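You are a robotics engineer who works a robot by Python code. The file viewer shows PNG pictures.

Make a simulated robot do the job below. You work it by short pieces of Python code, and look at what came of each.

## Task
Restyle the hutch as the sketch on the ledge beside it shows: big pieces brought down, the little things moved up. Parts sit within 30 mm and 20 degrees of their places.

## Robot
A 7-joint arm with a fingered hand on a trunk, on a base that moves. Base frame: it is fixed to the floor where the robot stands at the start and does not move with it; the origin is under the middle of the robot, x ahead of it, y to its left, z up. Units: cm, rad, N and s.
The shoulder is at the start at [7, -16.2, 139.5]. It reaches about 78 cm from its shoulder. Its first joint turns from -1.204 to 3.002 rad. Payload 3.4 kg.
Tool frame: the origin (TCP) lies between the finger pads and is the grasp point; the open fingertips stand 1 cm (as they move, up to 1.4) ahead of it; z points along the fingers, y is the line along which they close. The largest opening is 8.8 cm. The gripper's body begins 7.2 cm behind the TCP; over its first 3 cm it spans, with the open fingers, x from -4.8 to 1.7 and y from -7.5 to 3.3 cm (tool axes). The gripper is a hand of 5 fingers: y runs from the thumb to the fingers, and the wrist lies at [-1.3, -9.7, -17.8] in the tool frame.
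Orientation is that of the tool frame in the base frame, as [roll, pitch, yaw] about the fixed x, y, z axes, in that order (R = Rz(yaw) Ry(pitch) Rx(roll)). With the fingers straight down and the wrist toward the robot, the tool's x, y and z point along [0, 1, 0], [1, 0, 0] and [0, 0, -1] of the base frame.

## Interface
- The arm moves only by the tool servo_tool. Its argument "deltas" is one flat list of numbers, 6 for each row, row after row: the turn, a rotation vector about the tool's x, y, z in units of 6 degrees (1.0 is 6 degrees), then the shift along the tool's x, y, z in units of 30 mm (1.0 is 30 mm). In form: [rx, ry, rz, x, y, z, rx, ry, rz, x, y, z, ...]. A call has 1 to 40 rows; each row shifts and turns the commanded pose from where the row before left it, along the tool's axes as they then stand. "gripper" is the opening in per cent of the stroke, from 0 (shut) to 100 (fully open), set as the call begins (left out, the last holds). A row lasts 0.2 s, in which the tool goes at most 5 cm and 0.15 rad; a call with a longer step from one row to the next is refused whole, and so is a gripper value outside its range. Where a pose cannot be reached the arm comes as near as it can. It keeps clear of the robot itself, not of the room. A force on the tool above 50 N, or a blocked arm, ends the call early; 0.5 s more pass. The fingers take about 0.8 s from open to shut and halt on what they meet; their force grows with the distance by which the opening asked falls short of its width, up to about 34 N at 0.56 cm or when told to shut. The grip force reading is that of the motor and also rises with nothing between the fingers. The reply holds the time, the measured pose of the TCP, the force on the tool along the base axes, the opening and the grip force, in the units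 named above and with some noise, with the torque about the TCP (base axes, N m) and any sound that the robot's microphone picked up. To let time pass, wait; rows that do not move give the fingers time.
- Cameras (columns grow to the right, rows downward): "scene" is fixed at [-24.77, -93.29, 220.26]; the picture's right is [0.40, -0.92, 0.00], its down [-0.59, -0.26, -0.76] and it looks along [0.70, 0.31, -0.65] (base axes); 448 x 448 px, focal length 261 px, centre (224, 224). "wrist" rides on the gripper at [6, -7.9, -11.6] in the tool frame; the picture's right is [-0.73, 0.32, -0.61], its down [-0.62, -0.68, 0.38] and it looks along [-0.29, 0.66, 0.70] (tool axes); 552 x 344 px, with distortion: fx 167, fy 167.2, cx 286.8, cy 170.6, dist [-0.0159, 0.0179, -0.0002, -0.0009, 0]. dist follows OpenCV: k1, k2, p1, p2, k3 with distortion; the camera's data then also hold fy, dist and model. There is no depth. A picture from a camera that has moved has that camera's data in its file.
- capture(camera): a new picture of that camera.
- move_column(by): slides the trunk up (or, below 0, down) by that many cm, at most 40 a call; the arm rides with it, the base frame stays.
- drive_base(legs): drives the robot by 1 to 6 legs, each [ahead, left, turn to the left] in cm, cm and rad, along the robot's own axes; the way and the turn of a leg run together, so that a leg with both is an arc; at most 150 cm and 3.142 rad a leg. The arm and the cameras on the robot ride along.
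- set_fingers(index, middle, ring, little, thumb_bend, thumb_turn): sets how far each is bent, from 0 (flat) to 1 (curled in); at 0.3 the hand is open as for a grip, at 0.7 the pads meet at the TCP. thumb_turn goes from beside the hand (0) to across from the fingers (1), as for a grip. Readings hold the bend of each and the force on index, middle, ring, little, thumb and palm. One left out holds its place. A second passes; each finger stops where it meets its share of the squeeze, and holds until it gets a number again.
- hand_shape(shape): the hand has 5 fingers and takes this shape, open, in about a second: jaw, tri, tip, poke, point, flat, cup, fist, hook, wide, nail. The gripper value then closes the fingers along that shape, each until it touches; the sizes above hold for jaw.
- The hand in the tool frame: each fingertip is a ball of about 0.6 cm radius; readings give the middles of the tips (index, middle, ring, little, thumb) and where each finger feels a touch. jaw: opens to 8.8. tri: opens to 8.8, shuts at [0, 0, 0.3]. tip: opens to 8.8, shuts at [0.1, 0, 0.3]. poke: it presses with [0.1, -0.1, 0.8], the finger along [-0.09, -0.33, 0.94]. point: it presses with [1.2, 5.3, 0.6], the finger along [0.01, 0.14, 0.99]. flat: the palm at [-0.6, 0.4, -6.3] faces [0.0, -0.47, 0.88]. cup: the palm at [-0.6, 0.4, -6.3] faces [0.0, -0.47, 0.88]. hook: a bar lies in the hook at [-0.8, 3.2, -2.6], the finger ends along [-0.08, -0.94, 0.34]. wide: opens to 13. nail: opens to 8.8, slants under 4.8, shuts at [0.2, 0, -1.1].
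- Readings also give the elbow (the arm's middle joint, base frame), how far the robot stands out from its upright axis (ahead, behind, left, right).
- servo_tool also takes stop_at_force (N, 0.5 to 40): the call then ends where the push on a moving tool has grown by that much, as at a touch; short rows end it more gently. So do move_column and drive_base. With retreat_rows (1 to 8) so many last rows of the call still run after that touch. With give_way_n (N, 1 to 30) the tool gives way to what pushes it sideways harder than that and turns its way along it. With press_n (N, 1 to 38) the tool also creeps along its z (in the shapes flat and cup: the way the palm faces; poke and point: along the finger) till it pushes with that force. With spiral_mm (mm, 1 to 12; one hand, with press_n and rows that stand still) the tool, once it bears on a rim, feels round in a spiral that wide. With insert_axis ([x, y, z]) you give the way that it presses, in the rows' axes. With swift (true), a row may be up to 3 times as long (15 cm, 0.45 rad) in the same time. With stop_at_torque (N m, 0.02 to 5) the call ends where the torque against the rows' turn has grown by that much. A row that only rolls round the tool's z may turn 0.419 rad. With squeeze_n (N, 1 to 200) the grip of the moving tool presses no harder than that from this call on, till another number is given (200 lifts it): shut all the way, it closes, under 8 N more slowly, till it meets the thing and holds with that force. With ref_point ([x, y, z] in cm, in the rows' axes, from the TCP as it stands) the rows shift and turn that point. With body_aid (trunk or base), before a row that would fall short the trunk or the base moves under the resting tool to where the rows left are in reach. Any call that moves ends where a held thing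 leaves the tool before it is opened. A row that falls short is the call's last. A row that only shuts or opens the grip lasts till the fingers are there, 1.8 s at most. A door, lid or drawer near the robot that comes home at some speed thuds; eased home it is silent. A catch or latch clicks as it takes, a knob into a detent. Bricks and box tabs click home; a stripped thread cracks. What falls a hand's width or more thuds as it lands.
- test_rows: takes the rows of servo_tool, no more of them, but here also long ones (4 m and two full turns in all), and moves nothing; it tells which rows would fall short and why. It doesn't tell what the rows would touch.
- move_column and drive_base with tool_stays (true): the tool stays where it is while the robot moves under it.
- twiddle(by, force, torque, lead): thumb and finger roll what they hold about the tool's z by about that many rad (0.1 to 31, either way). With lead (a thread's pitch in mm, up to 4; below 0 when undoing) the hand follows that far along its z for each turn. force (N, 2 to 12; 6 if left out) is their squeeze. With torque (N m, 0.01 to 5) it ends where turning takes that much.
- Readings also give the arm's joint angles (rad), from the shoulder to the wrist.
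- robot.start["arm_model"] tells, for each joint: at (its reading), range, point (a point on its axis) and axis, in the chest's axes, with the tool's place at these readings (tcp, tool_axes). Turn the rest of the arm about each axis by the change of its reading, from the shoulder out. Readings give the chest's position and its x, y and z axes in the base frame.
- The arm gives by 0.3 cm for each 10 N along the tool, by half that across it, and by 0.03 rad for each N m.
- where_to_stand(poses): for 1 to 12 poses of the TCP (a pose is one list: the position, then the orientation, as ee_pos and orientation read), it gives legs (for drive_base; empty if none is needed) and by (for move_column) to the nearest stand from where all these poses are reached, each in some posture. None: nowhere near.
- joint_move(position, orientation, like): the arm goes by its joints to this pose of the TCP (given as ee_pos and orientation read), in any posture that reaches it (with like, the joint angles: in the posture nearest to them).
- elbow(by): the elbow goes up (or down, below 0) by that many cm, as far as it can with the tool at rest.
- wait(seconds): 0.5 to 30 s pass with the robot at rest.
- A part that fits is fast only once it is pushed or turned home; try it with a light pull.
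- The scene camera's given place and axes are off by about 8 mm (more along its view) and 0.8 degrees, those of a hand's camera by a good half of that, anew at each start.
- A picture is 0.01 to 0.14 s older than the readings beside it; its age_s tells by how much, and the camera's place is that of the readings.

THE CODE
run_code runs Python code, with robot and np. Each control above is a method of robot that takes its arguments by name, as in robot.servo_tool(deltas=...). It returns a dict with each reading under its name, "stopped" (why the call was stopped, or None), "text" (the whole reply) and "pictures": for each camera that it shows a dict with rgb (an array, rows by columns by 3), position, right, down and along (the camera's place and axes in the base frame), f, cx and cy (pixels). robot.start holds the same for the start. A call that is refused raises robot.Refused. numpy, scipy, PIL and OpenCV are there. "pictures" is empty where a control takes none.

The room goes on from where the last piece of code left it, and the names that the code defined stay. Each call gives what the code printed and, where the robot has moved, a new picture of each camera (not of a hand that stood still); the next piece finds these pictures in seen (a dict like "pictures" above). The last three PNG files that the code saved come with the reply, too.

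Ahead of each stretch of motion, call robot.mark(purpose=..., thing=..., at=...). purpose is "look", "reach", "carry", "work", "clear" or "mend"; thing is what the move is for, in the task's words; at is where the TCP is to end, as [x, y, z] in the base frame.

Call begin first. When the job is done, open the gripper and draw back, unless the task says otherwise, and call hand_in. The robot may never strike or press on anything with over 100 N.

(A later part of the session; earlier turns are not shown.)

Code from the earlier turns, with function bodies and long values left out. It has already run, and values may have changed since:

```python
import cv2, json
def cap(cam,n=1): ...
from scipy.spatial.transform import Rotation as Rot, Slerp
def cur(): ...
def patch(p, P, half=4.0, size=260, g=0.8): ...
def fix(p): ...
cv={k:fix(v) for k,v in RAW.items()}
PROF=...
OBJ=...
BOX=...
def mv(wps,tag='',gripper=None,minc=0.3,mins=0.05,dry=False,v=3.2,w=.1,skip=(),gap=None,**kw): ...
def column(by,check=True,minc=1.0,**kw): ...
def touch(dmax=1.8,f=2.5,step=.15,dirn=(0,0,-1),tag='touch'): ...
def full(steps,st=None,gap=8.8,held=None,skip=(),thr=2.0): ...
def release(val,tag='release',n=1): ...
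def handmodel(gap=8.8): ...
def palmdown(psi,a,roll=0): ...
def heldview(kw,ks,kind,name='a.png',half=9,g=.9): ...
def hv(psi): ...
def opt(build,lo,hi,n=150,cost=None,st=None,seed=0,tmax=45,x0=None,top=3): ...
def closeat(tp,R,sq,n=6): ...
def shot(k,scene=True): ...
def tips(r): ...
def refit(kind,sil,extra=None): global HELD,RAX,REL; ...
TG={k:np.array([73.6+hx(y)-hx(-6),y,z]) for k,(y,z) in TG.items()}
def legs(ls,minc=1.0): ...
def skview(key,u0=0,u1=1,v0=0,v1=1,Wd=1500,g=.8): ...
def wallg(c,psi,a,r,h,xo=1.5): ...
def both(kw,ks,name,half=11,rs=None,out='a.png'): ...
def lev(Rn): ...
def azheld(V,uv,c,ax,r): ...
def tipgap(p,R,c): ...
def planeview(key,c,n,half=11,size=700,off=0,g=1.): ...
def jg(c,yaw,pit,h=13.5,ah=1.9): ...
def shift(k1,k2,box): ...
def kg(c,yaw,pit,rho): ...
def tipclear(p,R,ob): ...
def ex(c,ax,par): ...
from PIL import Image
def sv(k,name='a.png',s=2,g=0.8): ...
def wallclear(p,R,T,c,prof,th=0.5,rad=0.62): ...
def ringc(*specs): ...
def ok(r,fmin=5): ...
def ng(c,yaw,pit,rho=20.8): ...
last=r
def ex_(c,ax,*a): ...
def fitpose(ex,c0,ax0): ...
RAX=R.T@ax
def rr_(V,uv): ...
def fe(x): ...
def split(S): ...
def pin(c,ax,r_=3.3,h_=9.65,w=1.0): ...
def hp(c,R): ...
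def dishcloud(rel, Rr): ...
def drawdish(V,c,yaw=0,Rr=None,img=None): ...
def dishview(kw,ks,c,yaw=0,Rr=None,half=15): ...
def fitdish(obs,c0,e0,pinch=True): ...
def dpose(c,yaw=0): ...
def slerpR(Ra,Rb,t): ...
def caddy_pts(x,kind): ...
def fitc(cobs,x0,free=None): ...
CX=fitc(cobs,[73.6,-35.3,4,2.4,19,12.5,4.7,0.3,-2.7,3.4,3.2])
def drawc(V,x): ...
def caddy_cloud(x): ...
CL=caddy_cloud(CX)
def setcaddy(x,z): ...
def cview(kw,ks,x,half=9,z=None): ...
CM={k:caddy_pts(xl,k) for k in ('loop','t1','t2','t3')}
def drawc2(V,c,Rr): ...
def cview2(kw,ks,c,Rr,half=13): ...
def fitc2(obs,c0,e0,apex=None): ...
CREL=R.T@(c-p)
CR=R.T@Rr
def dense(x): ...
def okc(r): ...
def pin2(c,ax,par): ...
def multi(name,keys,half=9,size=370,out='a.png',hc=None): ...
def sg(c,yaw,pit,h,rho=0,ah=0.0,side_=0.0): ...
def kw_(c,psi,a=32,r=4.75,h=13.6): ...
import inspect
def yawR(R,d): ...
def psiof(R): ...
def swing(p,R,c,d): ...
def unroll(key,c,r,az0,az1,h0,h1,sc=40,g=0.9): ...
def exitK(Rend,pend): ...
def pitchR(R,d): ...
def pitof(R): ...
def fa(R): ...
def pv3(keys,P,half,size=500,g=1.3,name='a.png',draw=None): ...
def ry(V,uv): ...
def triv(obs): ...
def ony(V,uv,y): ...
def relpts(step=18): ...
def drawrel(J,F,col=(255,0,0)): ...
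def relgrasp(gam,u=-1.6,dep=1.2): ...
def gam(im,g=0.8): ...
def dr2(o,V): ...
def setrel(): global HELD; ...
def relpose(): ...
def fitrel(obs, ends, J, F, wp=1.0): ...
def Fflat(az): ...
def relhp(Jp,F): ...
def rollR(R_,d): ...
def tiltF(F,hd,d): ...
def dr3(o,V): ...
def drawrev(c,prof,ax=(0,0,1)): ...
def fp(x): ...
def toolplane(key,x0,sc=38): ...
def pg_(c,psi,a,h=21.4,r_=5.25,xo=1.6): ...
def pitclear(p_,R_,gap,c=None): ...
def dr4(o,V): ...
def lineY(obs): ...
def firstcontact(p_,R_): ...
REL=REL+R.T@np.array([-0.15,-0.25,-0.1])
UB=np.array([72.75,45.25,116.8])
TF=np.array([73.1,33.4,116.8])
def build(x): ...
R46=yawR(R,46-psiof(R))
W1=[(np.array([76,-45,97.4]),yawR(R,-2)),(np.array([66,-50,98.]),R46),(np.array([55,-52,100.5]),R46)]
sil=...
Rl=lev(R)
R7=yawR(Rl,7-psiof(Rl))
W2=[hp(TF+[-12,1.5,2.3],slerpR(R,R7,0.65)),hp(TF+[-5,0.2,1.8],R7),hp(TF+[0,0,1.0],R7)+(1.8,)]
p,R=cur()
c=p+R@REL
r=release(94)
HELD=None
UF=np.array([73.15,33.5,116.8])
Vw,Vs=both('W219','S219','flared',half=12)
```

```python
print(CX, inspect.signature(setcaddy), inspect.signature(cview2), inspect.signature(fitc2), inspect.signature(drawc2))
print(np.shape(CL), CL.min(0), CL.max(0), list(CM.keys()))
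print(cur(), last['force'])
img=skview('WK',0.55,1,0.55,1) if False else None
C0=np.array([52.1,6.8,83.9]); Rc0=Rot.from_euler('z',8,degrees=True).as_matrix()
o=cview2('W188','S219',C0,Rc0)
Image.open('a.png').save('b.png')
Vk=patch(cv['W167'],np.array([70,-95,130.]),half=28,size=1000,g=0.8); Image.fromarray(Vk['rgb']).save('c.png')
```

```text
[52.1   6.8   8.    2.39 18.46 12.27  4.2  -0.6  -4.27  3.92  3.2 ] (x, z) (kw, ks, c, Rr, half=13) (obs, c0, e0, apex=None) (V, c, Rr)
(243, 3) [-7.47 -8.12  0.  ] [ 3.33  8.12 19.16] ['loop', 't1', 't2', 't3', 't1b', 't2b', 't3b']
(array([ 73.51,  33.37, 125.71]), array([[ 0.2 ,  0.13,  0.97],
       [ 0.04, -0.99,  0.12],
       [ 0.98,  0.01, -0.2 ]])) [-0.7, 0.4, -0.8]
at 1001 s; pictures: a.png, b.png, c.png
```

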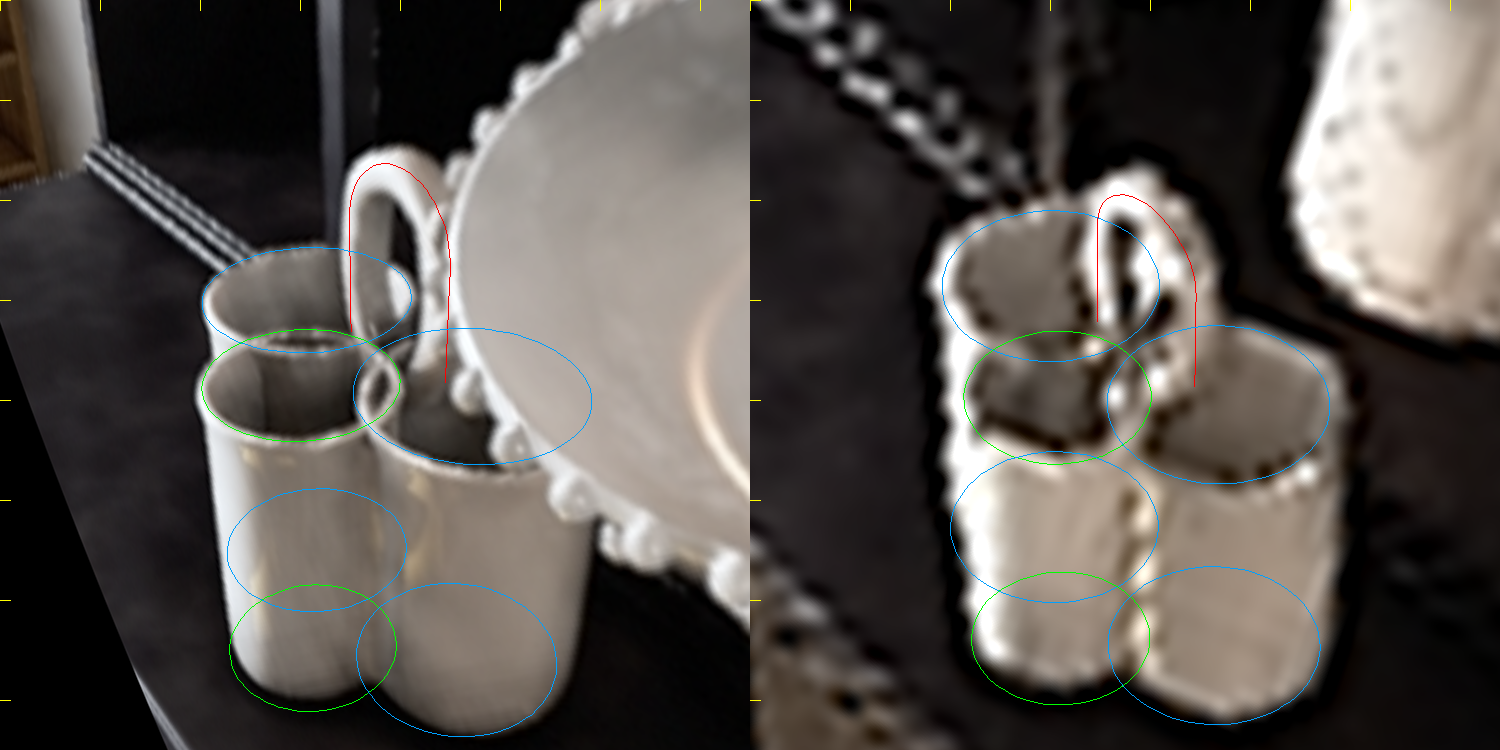

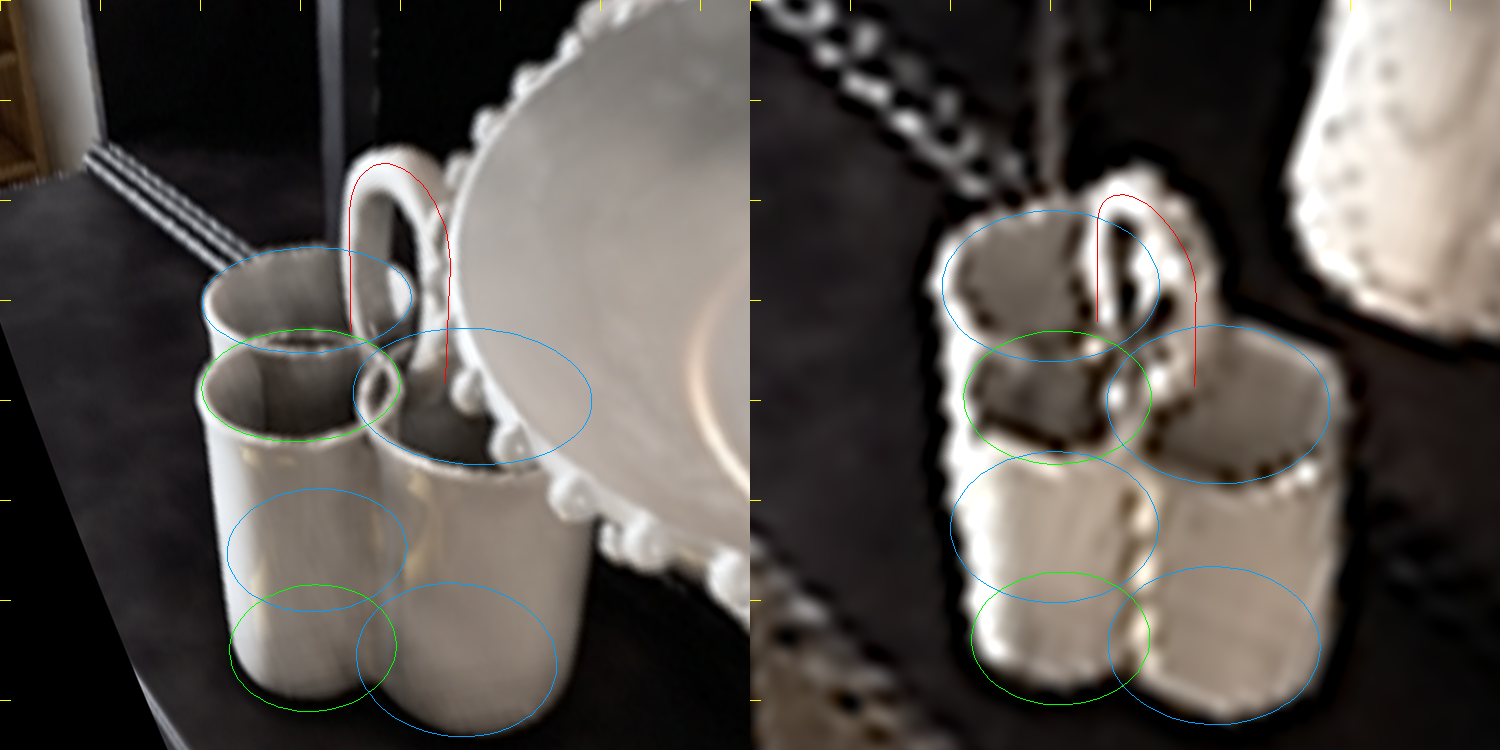

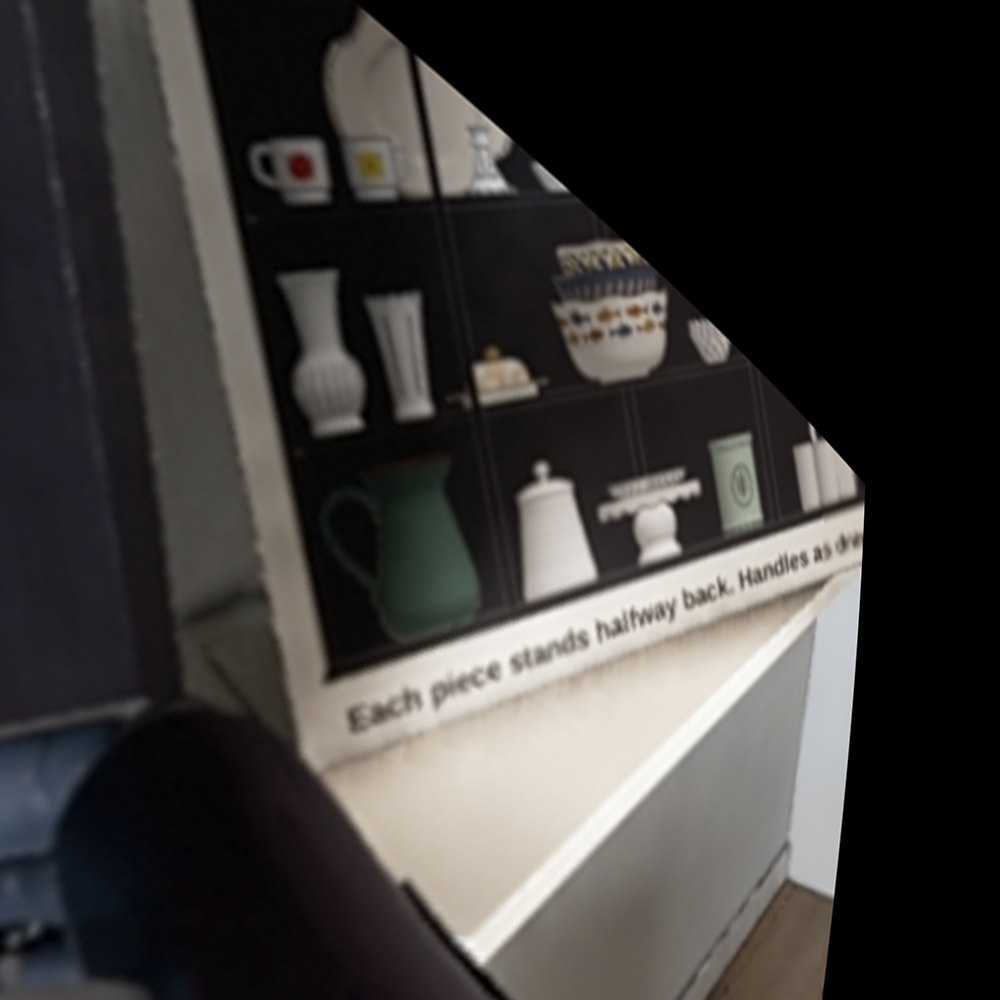

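```python
p,R=cur()
APX=C0+[0,0,18.46]; TC_=np.array([75.2,-50.8,86.2])
def cg(c,psi): return np.array(c)+[0,0,18.46-0.3]+1.5*hv(psi),palmdown(psi,77)
def build(x):
    fr,ez,dx,dy,dz,dp,dx2,dy2=x
    g,Rg=cg(C0,8+dp); t,Rt=cg(TC_,dp)
    S=[('arm',[(p-6*hv(7),R),(np.array([61,35,126.]),yawR(R,8)),(np.array([53,36,ez]),slerpR(yawR(R,25),Rg,fr))]),('base',(dx,dy,0)),('base',(0,0,dz)),
       ('arm',[(g-7*hv(8+dp)+[0,0,1],Rg),(g,Rg),(g+[0,0,6],Rg)]),('base',(dx2,dy2,0)),('arm',[(t+[-10,0,3],Rt),(t,Rt)])]
    return S
res=opt(build,[0.3,120,-12,-45,-32,-15,4,-70],[1,130,-4,-22,-8,15,12,-46],n=800,tmax=50,cost=lambda x,s:0.003*abs(x[2])+0.003*abs(x[6])+0.004*abs(x[5])+0.05*max(0,110-x[1]-x[4]))
```

```text
0.121 [  0.4 130.   -4.3 -42.4 -18.   -1.1   7.4 -62. ] 0.16 {'lim': 0.17, 'j': 6.0, 'sig': 6.62, 'j2': 1.38, 'j6': -0.72, 'j4': 1.22, 'step': 0.17} [ 1.01  0.4  -1.02  1.22 -1.14 -0.72  1.95]
0.121 [  0.3 130.   -4.1 -40.3 -17.8  -0.7   8.9 -63.9] 0.16 {'lim': 0.18, 'j': 6.0, 'sig': 7.06, 'j2': 1.38, 'j6': -0.74, 'j4': 1.28, 'step': 0.17} [ 0.96  0.45 -1.    1.33 -1.1  -0.74  1.89]
0.12 [  0.3 130.   -5.3 -38.7 -19.7   0.7   7.5 -60.9] 0.16 {'lim': 0.18, 'j': 6.0, 'sig': 5.31, 'j2': 1.38, 'j6': -0.57, 'j4': 1.19, 'step': 0.17} [ 1.01  0.48 -0.93  1.19 -1.2  -0.57  2.05]
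368 tries
at 1001 s; pictures: none, as the robot has not moved
```

```python
x=[0.4,130,-5.5,-40,-18,0,8,-61]
S=build(x)
full(S[:3]+[('arm',S[3][1][:1])],gap=8.3,thr=2.5)
g,Rg=cg(C0,8)
def loopclear(p_,R_,gap,c=C0,Rr=Rc0):
    L=c+np.array(CM['loop'])@Rr.T; out={}
    for k_,v_ in handmodel(gap).items():
        v_=np.array(v_); P=p_+v_[:,:3]@R_.T; D=np.linalg.norm(P[:,None]-L[None],axis=2).min(1)-0.7-v_[:,3]; out[k_]=round(float(D.min()),2)
    return out
for d in (-7,-4,-3,-2,-1,0): print(d,loopclear(g+d*hv(8),Rg,4.4))
```

```text
arm {'lim': 0.18, 'j': 6.0, 'sig': 7.32, 'j2': 1.39, 'j6': -0.88, 'j4': 1.28, 'step': 0.17} err 0 step 0.17 end [ 0.65  1.39 -0.64  2.25 -0.17 -0.88  2.42] sw 83
 arm {'lim': 0.25, 'j': 4.0, 'sig': 7.32, 'j2': 1.39, 'j6': -0.88, 'j4': 2.18, 'step': 0.11} err 0 step 0.11 end [ 0.52  1.09 -0.91  2.18 -1.09 -0.89  1.97] sw 80
score 0.16 {'lim': 0.18, 'j': 6.0, 'sig': 7.32, 'j2': 1.39, 'j6': -0.88, 'j4': 1.28, 'step': 0.17}
clear(13 rows): [(0.9, 'o:flared', 'thumb', 0), (1.7, 'butter', 'fing', 1), (2.1, 'o:bulb', 'thumb', 0)]
clear(15 rows): []
clear(8 rows): []
clear(11 rows): [(1.6, 'o:t2', 'thumb', 10)]
forearm: []
-7 {'fing': 3.86, 'thumb': 5.1, 'palm': 10.2, 'wrist': 13.74, 'cam': 16.91}
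-4 {'fing': 1.56, 'thumb': 2.48, 'palm': 7.34, 'wrist': 10.75, 'cam': 14.0}
-3 {'fing': 1.16, 'thumb': 1.77, 'palm': 6.41, 'wrist': 9.75, 'cam': 13.03}
-2 {'fing': 1.12, 'thumb': 1.26, 'palm': 5.49, 'wrist': 8.75, 'cam': 12.07}
-1 {'fing': 1.48, 'thumb': 1.09, 'palm': 4.61, 'wrist': 7.76, 'cam': 11.11}
0 {'fing': 2.01, 'thumb': 1.01, 'palm': 3.75, 'wrist': 6.76, 'cam': 10.17}
at 1001 s; pictures: none, as the robot has not moved
```

```python
W_=S[0][1]; W_[0]=W_[0]+(2.0,)
r=mv(W_,'exit flared',gap=8.3,mins=0.0)
shot(220)
robot.mark(purpose='reach',thing='utensil caddy',at=[float(v) for v in g])
r=legs([(-5.5,-40)])
r=column(-18)
r=mv([(g-6*hv(8)+[0,0,0.3],Rg)],'pre caddy',gripper=50,gap=5,mins=0.0)
shot(221)
VP_=pv3(['W220','S221'],UF+[0,5,10],17,size=600,g=0.8,draw=lambda o,V:(drawrev(UF,PROF['flared'])(o,V),drawrev(UB,PROF['bulb'])(o,V)),name='b.png')
o=cview2('W221','S221',C0,Rc0)
```

```text
clear(14 rows): [(0.8, 'o:flared', 'thumb', 0)]
  joints 0.17 {'lim': 0.17, 'j': 6.0, 'sig': 7.32, 'j2': 1.39, 'j6': -0.88, 'j4': 1.28, 'step': 0.15} step 0.15
exit flared t 1003.9 pos [53.13, 36.23, 129.93] F [0.1, 0.5, 0.2] M [-0.04, 0.0, 0.01] gap 8.21 ff [0.0, 0.1, 0.1, 0.1, 0.1, 0.0] q [0.604, 1.395, -0.599, 2.257, -0.175, -0.902, 2.426] elb [12.48, 18.97, 126.29] base [-1.03, 65.2, 0.017] chz 130.71  
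clear(22 rows): []
drive t 1007.2 pos [47.1, -4.71, 130.1] F [0.3, 0.1, 0.5] M [-0.03, 0.0, 0.01] gap 8.21 ff [0.0, 0.0, 0.0, 0.1, 0.0, 0.0] q [0.602, 1.398, -0.599, 2.255, -0.175, -0.901, 2.428] elb [6.31, -21.2, 126.37] base [-6.57, 25.09, 0.004] chz 130.61  
clear(11 rows): []
column t 1009.9 pos [47.09, -4.53, 112.11] F [-0.2, -0.3, -0.5] M [0.02, -0.01, 0.0] gap 8.21 ff [0.0, 0.0, 0.1, 0.0, 0.0, 0.1] q [0.581, 1.395, -0.578, 2.255, -0.178, -0.897, 2.426] elb [6.7, -21.65, 108.41] base [-6.57, 25.08, 0.004] chz 112.79  
clear(11 rows): []
  joints 0.22 {'lim': 0.25, 'j': 4.0, 'sig': 7.05, 'j2': 1.4, 'j6': -0.84, 'j4': 2.12, 'step': 0.11} step 0.11
pre caddy t 1013.0 pos [47.73, 6.19, 102.08] F [0.3, -0.7, 0.0] M [-0.02, 0.0, -0.01] gap 4.28 ff [0.0, 0.0, 0.0, 0.0, 0.1, 0.1] q [0.496, 1.037, -0.871, 2.124, -1.119, -0.852, 1.963] elb [10.34, -16.49, 98.36] base [-6.57, 25.08, 0.004] chz 112.83
at 1013 s; pictures: scene, wrist, b.png, a.png
```

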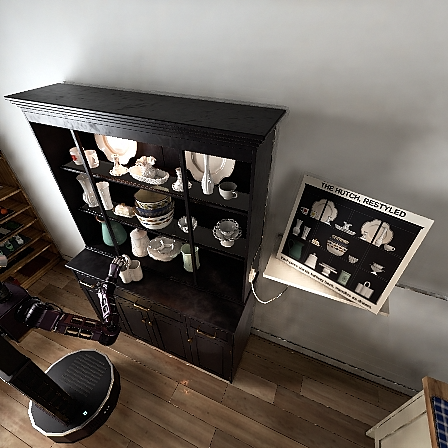

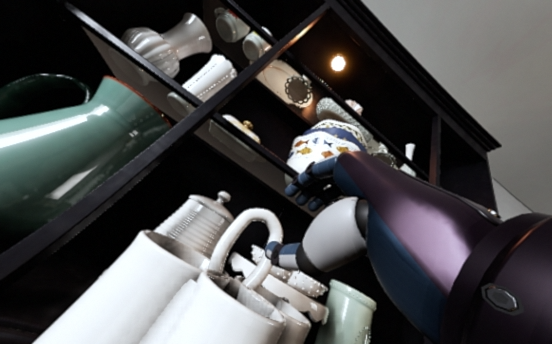

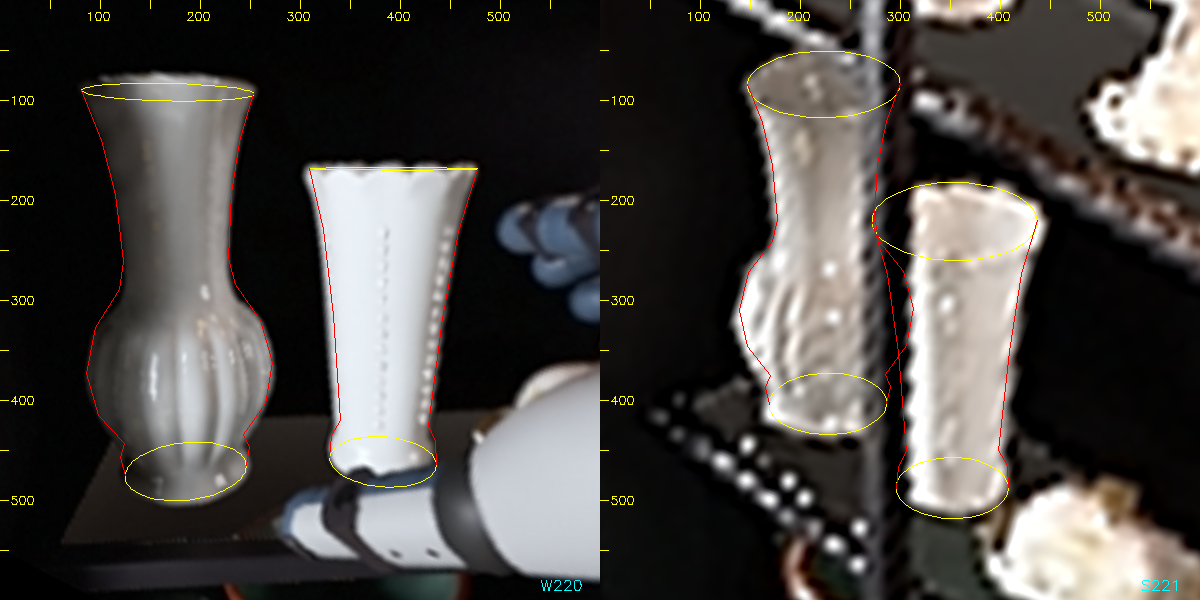

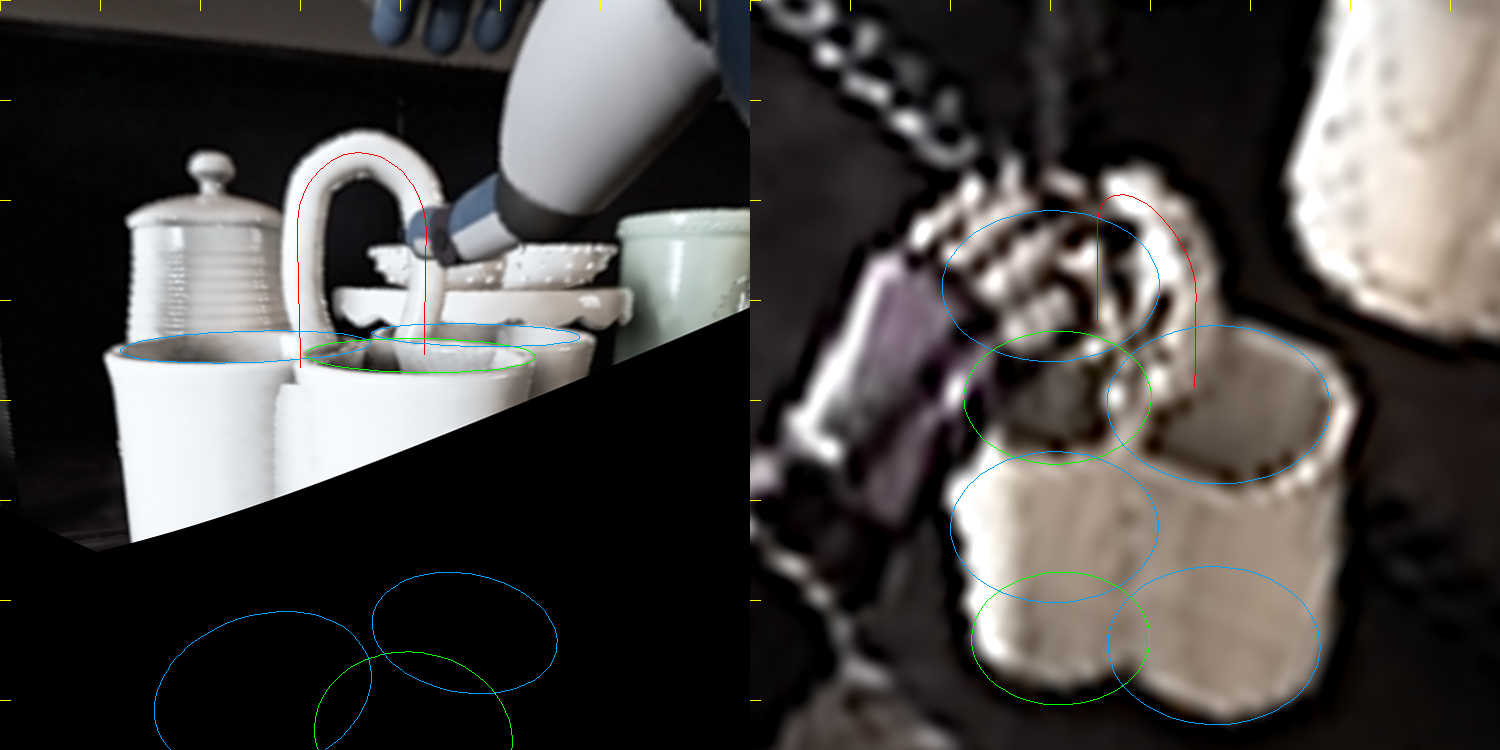

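```python
C0=np.array([52.1,6.7,83.9]); g,Rg=cg(C0,8)
for k_ in ('t1','t2','t3'): OBJ.pop(k_,None)
BOX.pop('chandle',None)
r=mv([(g,Rg,1.5)],'in',gap=4.4,mins=0.0)
r=closeat(g,Rg,20,n=6)
p,R=cur(); CREL=R.T@(C0-p); CR=R.T@Rc0; HELD=CREL+CL@CR.T
robot.mark(purpose='carry',thing='utensil caddy',at=[float(v) for v in cg(TC_,0)[0]])
r=mv([(p+[0,0,2.0],R,0.6),(p+[-0.5,-0.5,6.0],R,1.2)],'lift',gap=1,mins=0.0,minc=-0.5); tips(r)
shot(222)
p,R=cur(); Vc_=cview2('W222','S222',p+R@CREL,R@CR)
```

```text
clear(6 rows): []
  joints 0.27 {'lim': 0.39, 'j': 4.0, 'sig': 7.19, 'j2': 1.04, 'j6': -0.72, 'j4': 1.89, 'step': 0.06} step 0.06
in t 1014.7 pos [53.54, 6.86, 102.18] F [-0.7, 0.1, -0.5] M [-0.04, -0.01, -0.04] gap 4.28 ff [0.0, 0.0, 0.0, 0.0, 0.0, 0.1] q [0.632, 0.901, -0.89, 1.902, -1.122, -0.737, 1.991] elb [14.18, -13.97, 96.83] base [-6.57, 25.08, 0.004] chz 112.79  
close t 1016.4 pos [53.5, 6.96, 102.08] F [0.0, 0.2, 0.5] M [0.03, 0.01, 0.01] gap 0.0 ff [1.3, 0.0, 0.0, 0.0, 0.6, 0.0] q [0.63, 0.899, -0.888, 1.897, -1.127, -0.733, 1.997] elb [14.05, -13.7, 96.48] base [-6.57, 25.08, 0.005] chz 112.79  
   [[0.55, 0.41, 0.45], [-0.94, 0.41, 0.33], [-2.29, 0.52, 0.02], [-3.62, 0.72, -1.01], [-0.07, -0.96, 0.2]] [[0.52, 0.48, -1.1], None, None, None, [-0.1, -0.88, -1.48]] [0.12, -0.14, 0.21] 0.2
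clear(9 rows): [(0.2, 'counter', 'HELD', 0)]
  joints 0.28 {'lim': 0.5, 'j': 4.0, 'sig': 7.23, 'j2': 0.96, 'j6': -0.72, 'j4': 1.9, 'step': 0.05} step 0.05
lift t 1019.4 pos [53.17, 6.58, 108.02] F [0.5, 0.6, -8.6] M [-0.01, -0.17, 0.02] gap 0.0 ff [5.2, 0.1, 0.0, 0.0, 12.2, 0.0] q [0.749, 0.97, -0.878, 2.019, -0.862, -0.745, 1.813] elb [14.94, -15.25, 99.83] base [-6.57, 25.08, 0.004] chz 112.65  
   [[0.62, 0.11, 0.32], [-1.05, -0.08, 0.12], [-2.41, -0.19, 0.1], [-3.58, 0.07, -1.0], [-0.03, -0.43, 0.03]] [[0.5, 0.4, -1.2], None, None, None, [0.0, -0.87, -1.7]] mean None gf 20.3
at 1019 s; pictures: scene, wrist, a.png
```

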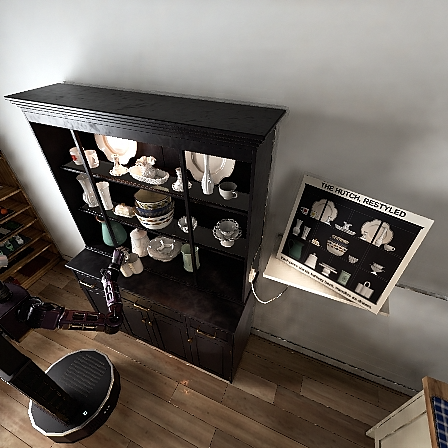

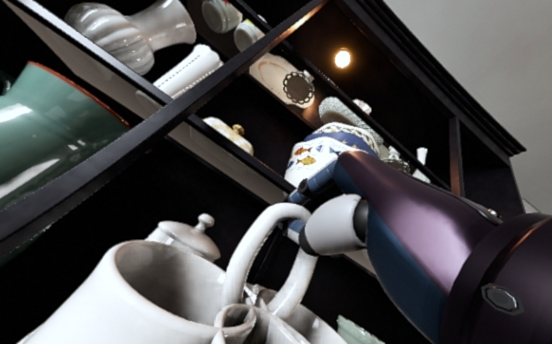

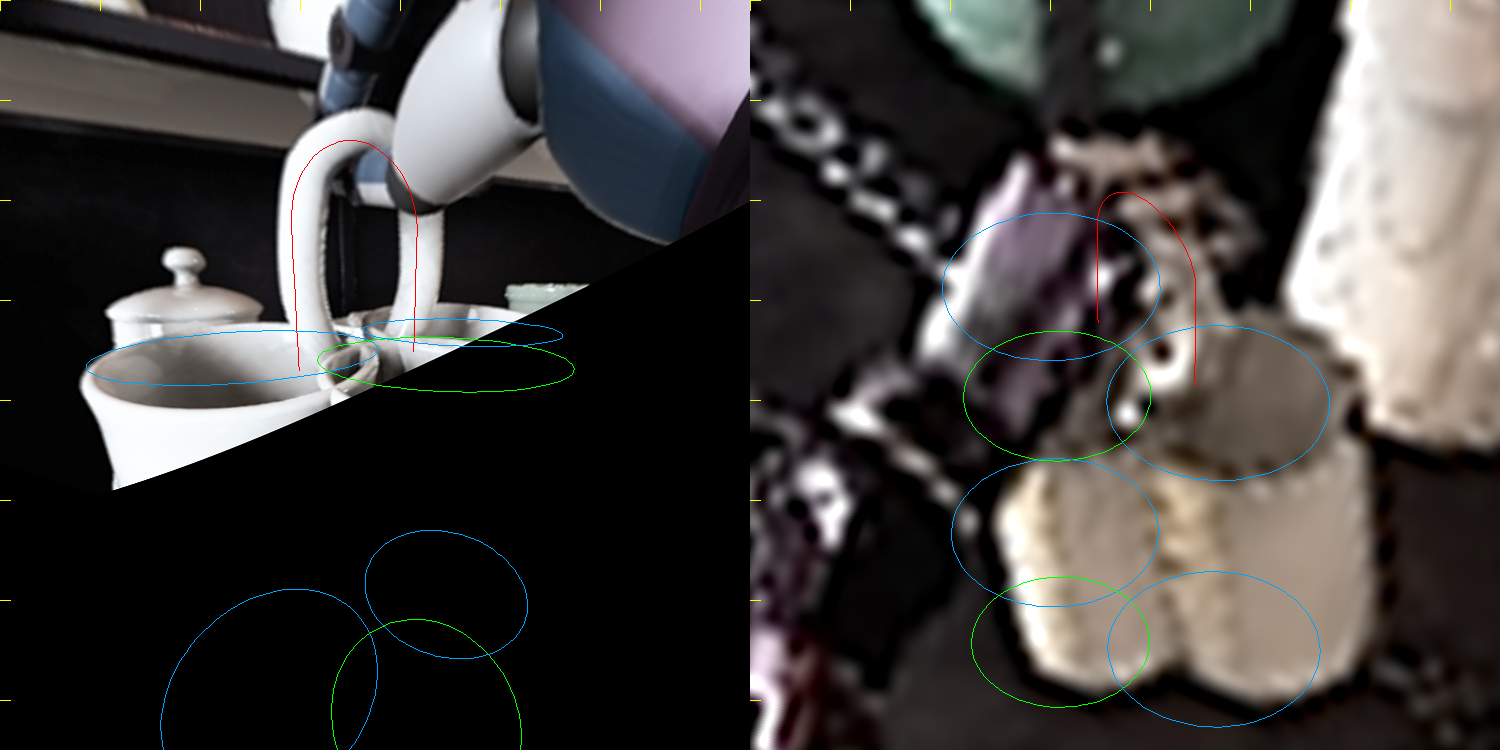

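```python
Vw,Vs=Vc_[0],Vc_[1]
obs=[(Vw,'loop',[(303,300),(302,200),(320,152),(365,125),(422,230),(420,300)],1.0),
 (Vw,'t1',[(87,385),(130,347),(220,329),(125,406),(220,411),(320,397)],1.0),(Vw,'t3',[(400,317),(450,309),(520,314)],0.7),
 (Vs,'t3',[(520,312),(590,347),(603,400),(560,465),(480,472),(430,442)],0.3),(Vs,'t3b',[(440,668),(520,700),(590,678),(617,620)],0.3),(Vs,'t2b',[(290,658),(340,688),(400,673)],0.3)]
p,R=cur(); c0=p+R@CREL
out=fitc2(obs,c0+[2,0,0.3],[0,-7,8])
print(out)
```

```text
[53.22  6.13 90.02 -1.88 -6.4  13.75] 0.15
(array([53.22,  6.13, 90.02]), array([[ 0.97, -0.23, -0.12],
       [ 0.24,  0.97,  0.01],
       [ 0.11, -0.03,  0.99]]))
at 1019 s; pictures: none, as the robot has not moved
```

```python
cN,RN_=out; CREL=R.T@(cN-p); CR=R.T@RN_; HELD=CREL+CL@CR.T
Rt=yawR(R,-13.5)
def chp(c,R_): return np.array(c,float)-R_@CREL,R_
W2=[chp(TC_+[-9,0,3.0],slerpR(R,Rt,0.7)),chp(TC_+[-3,0,2.2],Rt)+(2.0,),chp(TC_+[0,0,1.7],Rt)+(1.2,)]
full([('base',(0,-55,0)),('base',(7,-4,0)),('arm',W2)],gap=0.5,held=HELD,thr=2.5)
r=legs([(0,-55),(7,-4)]); print(r['stopped'])
if not r['stopped']:
    r=mv(W2,'in',gap=0.5,mins=0.0); tips(r)
shot(223)
p,R=cur(); Vc_=cview2('W223','S223',p+R@CREL,R@CR); print(p+R@CREL)
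```

```text
arm {'lim': 0.49, 'j': 4.0, 'sig': 6.69, 'j2': 0.97, 'j6': -0.71, 'j4': 1.24, 'step': 0.11} err 0 step 0.11 end [ 1.01  0.46 -0.95  1.24 -1.09 -0.71  1.88] sw 58
score 0.22 {'lim': 0.49, 'j': 4.0, 'sig': 6.69, 'j2': 0.97, 'j6': -0.71, 'j4': 1.24, 'step': 0.11}
clear(20 rows): []
clear(4 rows): []
clear(10 rows): [(0.7, 'floor', 'HELD', 9)]
forearm: []
clear(34 rows): [(2.6, 'postR', 'HELD', 19)]
drive t 1024.2 pos [59.61, -53.47, 107.97] F [2.1, -0.6, -7.3] M [0.0, -0.18, 0.03] gap 0.0 ff [1.2, 0.1, 0.0, 0.1, 8.5, 0.1] q [0.75, 0.972, -0.88, 2.019, -0.857, -0.742, 1.808] elb [21.48, -74.85, 99.82] base [-0.42, -33.99, -0.002] chz 112.66  
None
clear(10 rows): [(0.7, 'floor', 'HELD', 9)]
  joints 0.21 {'lim': 0.49, 'j': 4.0, 'sig': 6.58, 'j2': 0.97, 'j6': -0.71, 'j4': 1.21, 'step': 0.12} step 0.12
in t 1026.5 pos [75.4, -50.31, 105.88] F [1.3, -0.3, -7.7] M [0.01, -0.18, 0.04] gap 0.0 ff [0.0, 0.0, 0.0, 0.0, 8.1, 0.0] q [1.014, 0.438, -0.948, 1.208, -1.121, -0.705, 1.904] elb [32.43, -61.78, 98.74] base [-0.42, -34.0, -0.002] chz 112.7  
   [[0.39, 0.0, 0.22], [-1.05, -0.08, 0.12], [-2.41, -0.19, 0.1], [-3.58, 0.07, -1.0], [-0.24, -0.14, -0.06]] [None, None, None, None, [0.01, -0.99, -1.95]] mean None gf 20.0
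[ 75.45 -50.79  87.88]
at 1027 s; pictures: scene, wrist, a.png
```

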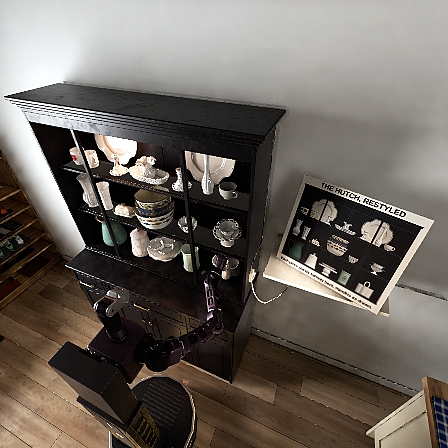

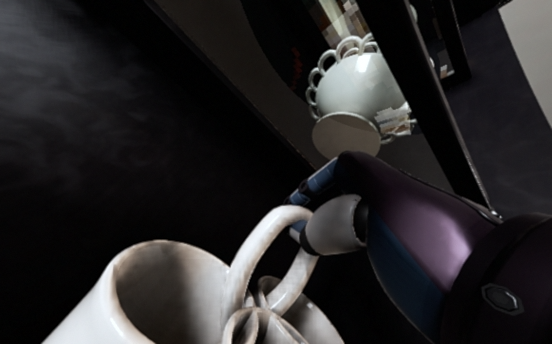

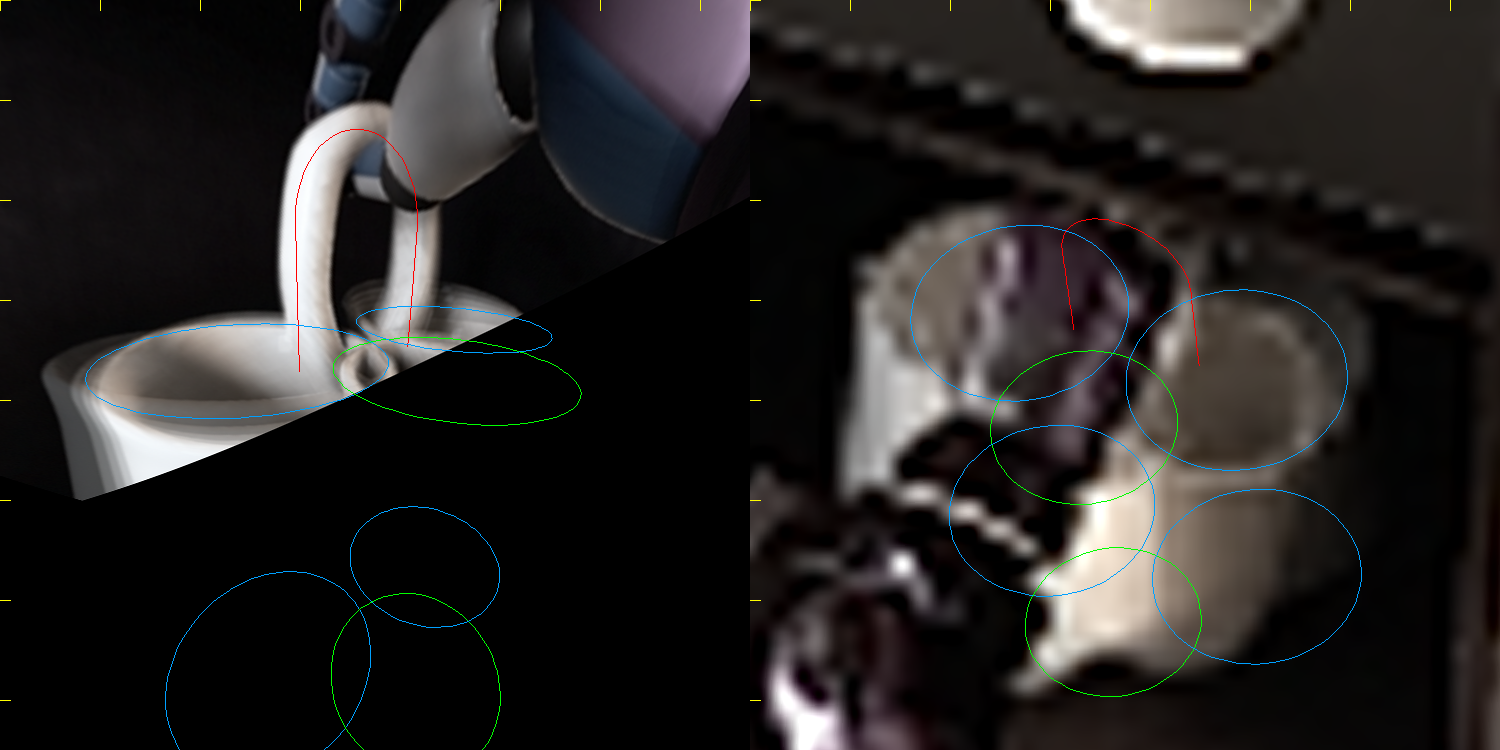

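```python
r=robot.wait(seconds=2.5)
print(r['text'])
import inspect
```

```text
clock: 1032.0
ee_pos: [75.38, -50.47, 105.86]
orientation: [1.791, -0.002, 1.474]
force: [-0.3, 0.0, -8.2]
mean force: [0.03, 0.1, -8.39]
moment: [-0.05, -0.14, -0.02]
finger_gap: 0.0
gripper_force: 20.1
shape: jaw
bend: [0.71, 0.72, 0.72, 0.72, 0.7, 1.0]
finger forces: [0.0, 0.1, 0.0, 0.0, 8.1, 0.0]
fingertips: [[0.39, 0.0, 0.22], [-1.01, 0.01, 0.04], [-2.41, -0.19, 0.1], [-3.58, 0.07, -1.0], [-0.24, -0.14, -0.06]]
touch: [-, -, -, -, [-0.13, -0.97, -1.79]]
joint angles: [1.014, 0.436, -0.948, 1.21, -1.119, -0.707, 1.901]
elbow: [32.43, -61.78, 98.74]
trunk travel left (down, up): [-61.3, 32.7]
robot x, y, heading: [-0.42, -34.0, -0.002]
stands out: [76.6, 26.1, 26.1, 35.0]
chest position: [0.19, -34.54, 112.72]
chest axes: [[1.0, -0.0028, -0.0025], [0.0028, 1.0, 0.0018], [0.0025, -0.0018, 1.0]]
at 1032 s; pictures: scene, wrist
```

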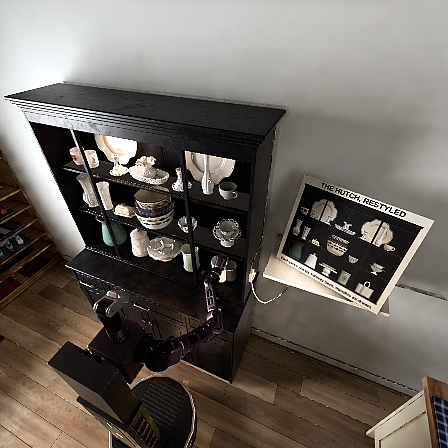

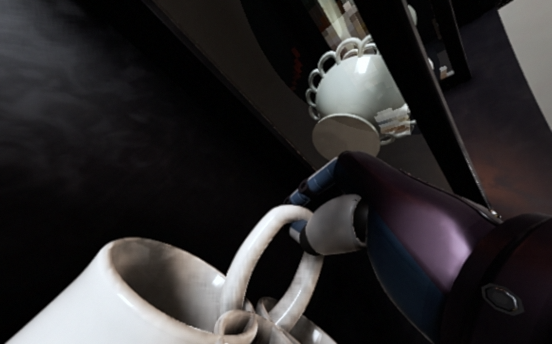

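```python
last.update({k:v for k,v in r.items() if k!='pictures'}) if isinstance(last,dict) else None
shot(224)
p,R=cur()
print(p,CREL,Rot.from_matrix(R@CR).as_euler('xyz',degrees=True))
Vc_=cview2('W224','S224',p+R@CREL,R@CR)
print(CX)
```

```text
[ 75.38 -50.47 105.86] [ -0.49 -17.54   4.01] [-1.9  -6.69  0.23]
[52.1   6.8   8.    2.39 18.46 12.27  4.2  -0.6  -4.27  3.92  3.2 ]
at 1035 s; pictures: a.png
```

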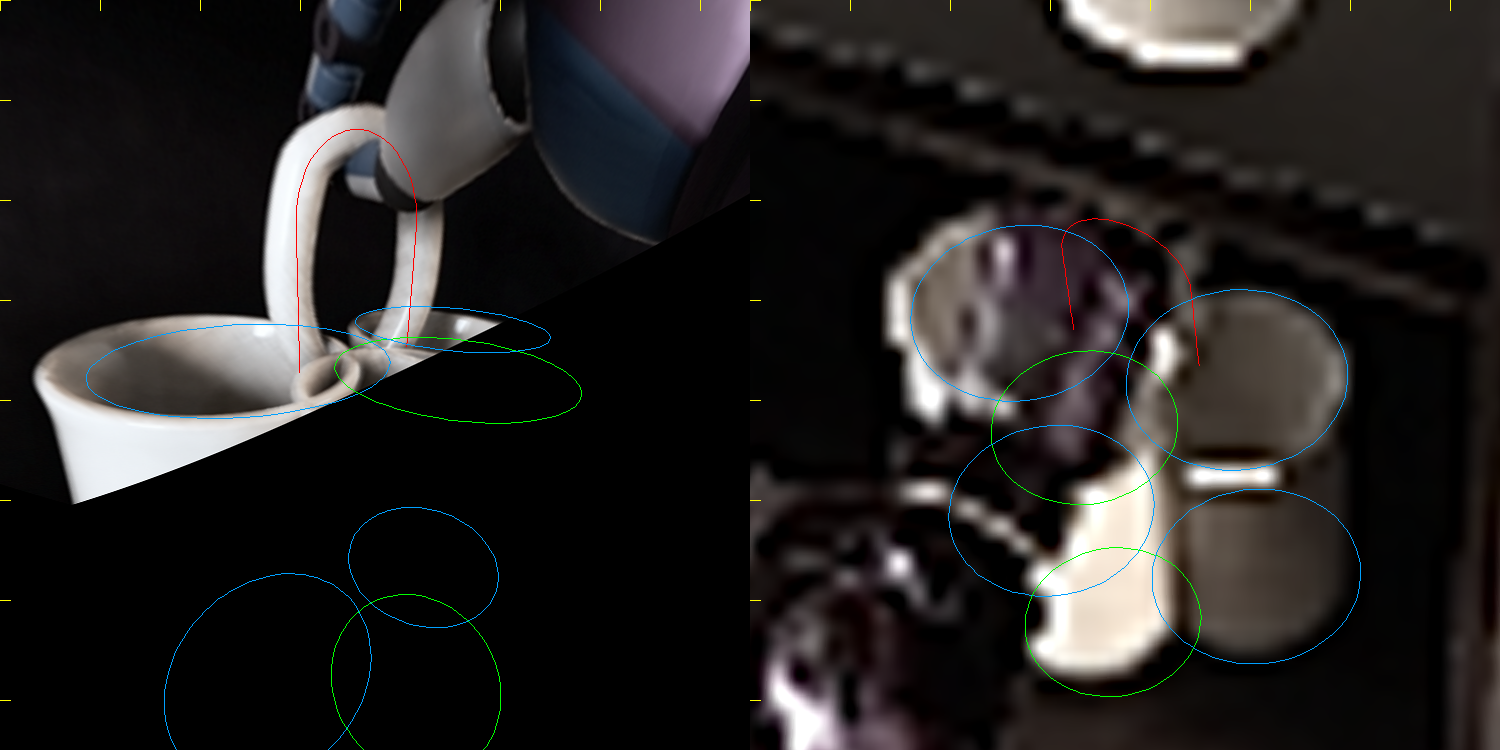

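```python
import time
P=p+R@CREL+(R@CR)@np.array([-1,0,13.])
ims=[]
for i in range(8):
    V=fix(cap('wrist',1))
    Vp=patch(V,P,half=12,size=375)
    a=np.ascontiguousarray(Vp['rgb']).astype(np.uint8).copy()
    for t_ in range(0,375,50): cv2.line(a,(t_,0),(t_,375),(255,255,0),1)
    ims.append(a); time.sleep(0.13)
Image.fromarray(np.vstack([np.hstack(ims[:4]),np.hstack(ims[4:])])).save('a.png')
```

```text
at 1039 s; pictures: a.png
```

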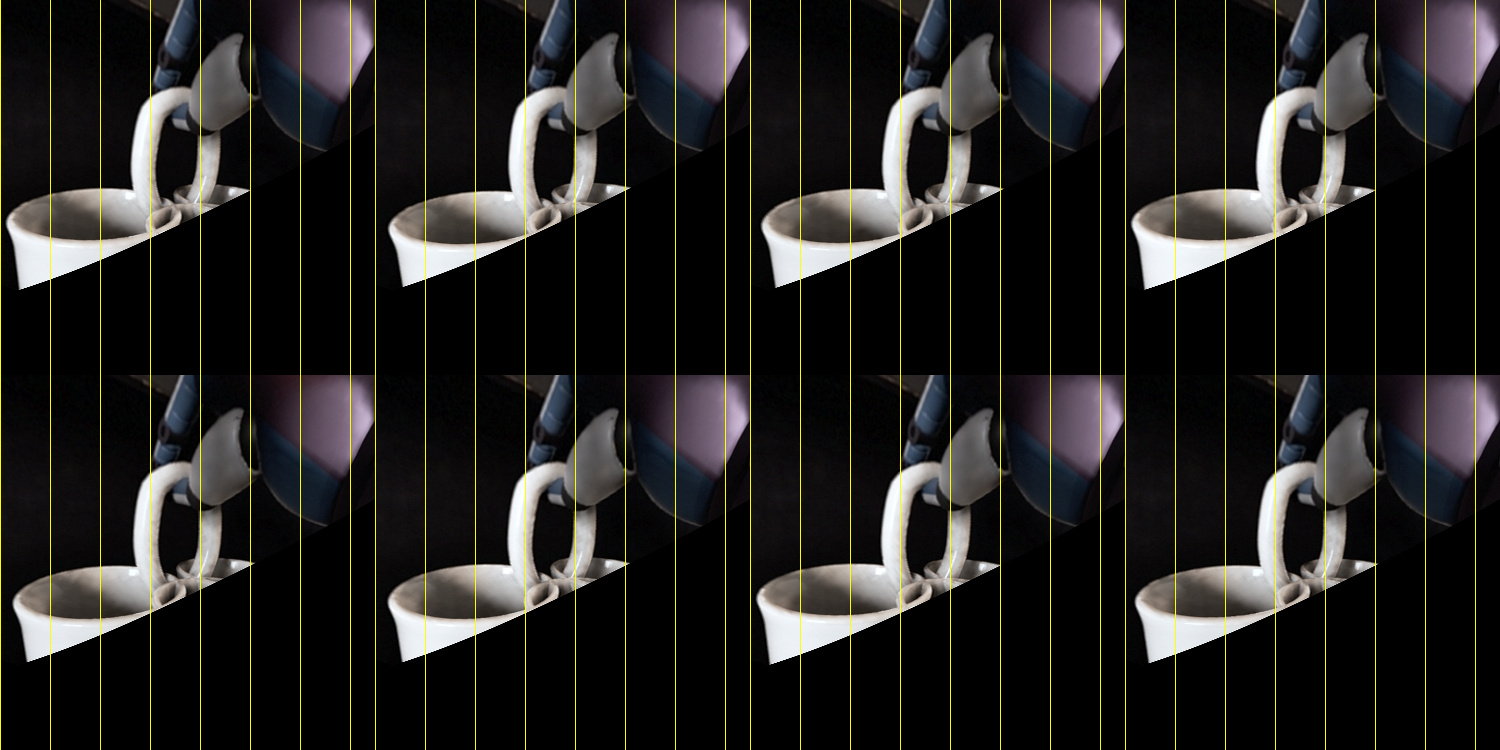

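```python
W_,S_=Vc_
obs=[(W_,'loop',[(300,345),(290,290),(290,230),(297,170),(320,135),(355,122),(420,230),(418,280),(408,320)],1),
(W_,'t1',[(40,375),(60,345),(120,324),(200,318),(260,321),(60,398),(130,415),(200,417),(270,410)],1),
(W_,'t3',[(352,328),(380,312),(450,312),(495,323)],1),
(W_,'t2',[(370,350),(410,353)],.5),
(S_,'t1',[(147,300),(170,245),(215,222)],.7),
(S_,'t3',[(588,370),(510,295),(550,310),(480,470),(550,445)],.7),
(S_,'t2b',[(350,675),(400,655),(290,655)],.5),(S_,'t3b',[(500,655),(560,630)],.5)]
out=fitc2(obs,p+R@CREL,[-1.9,-6.7,8])
cview2('W224','S224',*out)
print('apex',out[0]+out[1]@np.array([0,0,CX[4]]),'TCP',p)
print({k:np.round((out[0]+np.array(CM[k])@out[1].T)[:,2].min(),2) for k in ['t1b','t2b','t3b']})
print(TG.get('caddy'),TC_)
```

```text
[ 75.82 -49.9   87.98   0.94  -9.7   -1.28] 0.13
apex [ 72.71 -50.13 106.17] TCP [ 75.38 -50.47 105.86]
{'t1b': np.float64(87.3), 't2b': np.float64(86.72), 't3b': np.float64(87.17)}
[ 74.16 -50.8   86.2 ] [ 75.2 -50.8  86.2]
at 1039 s; pictures: a.png
```

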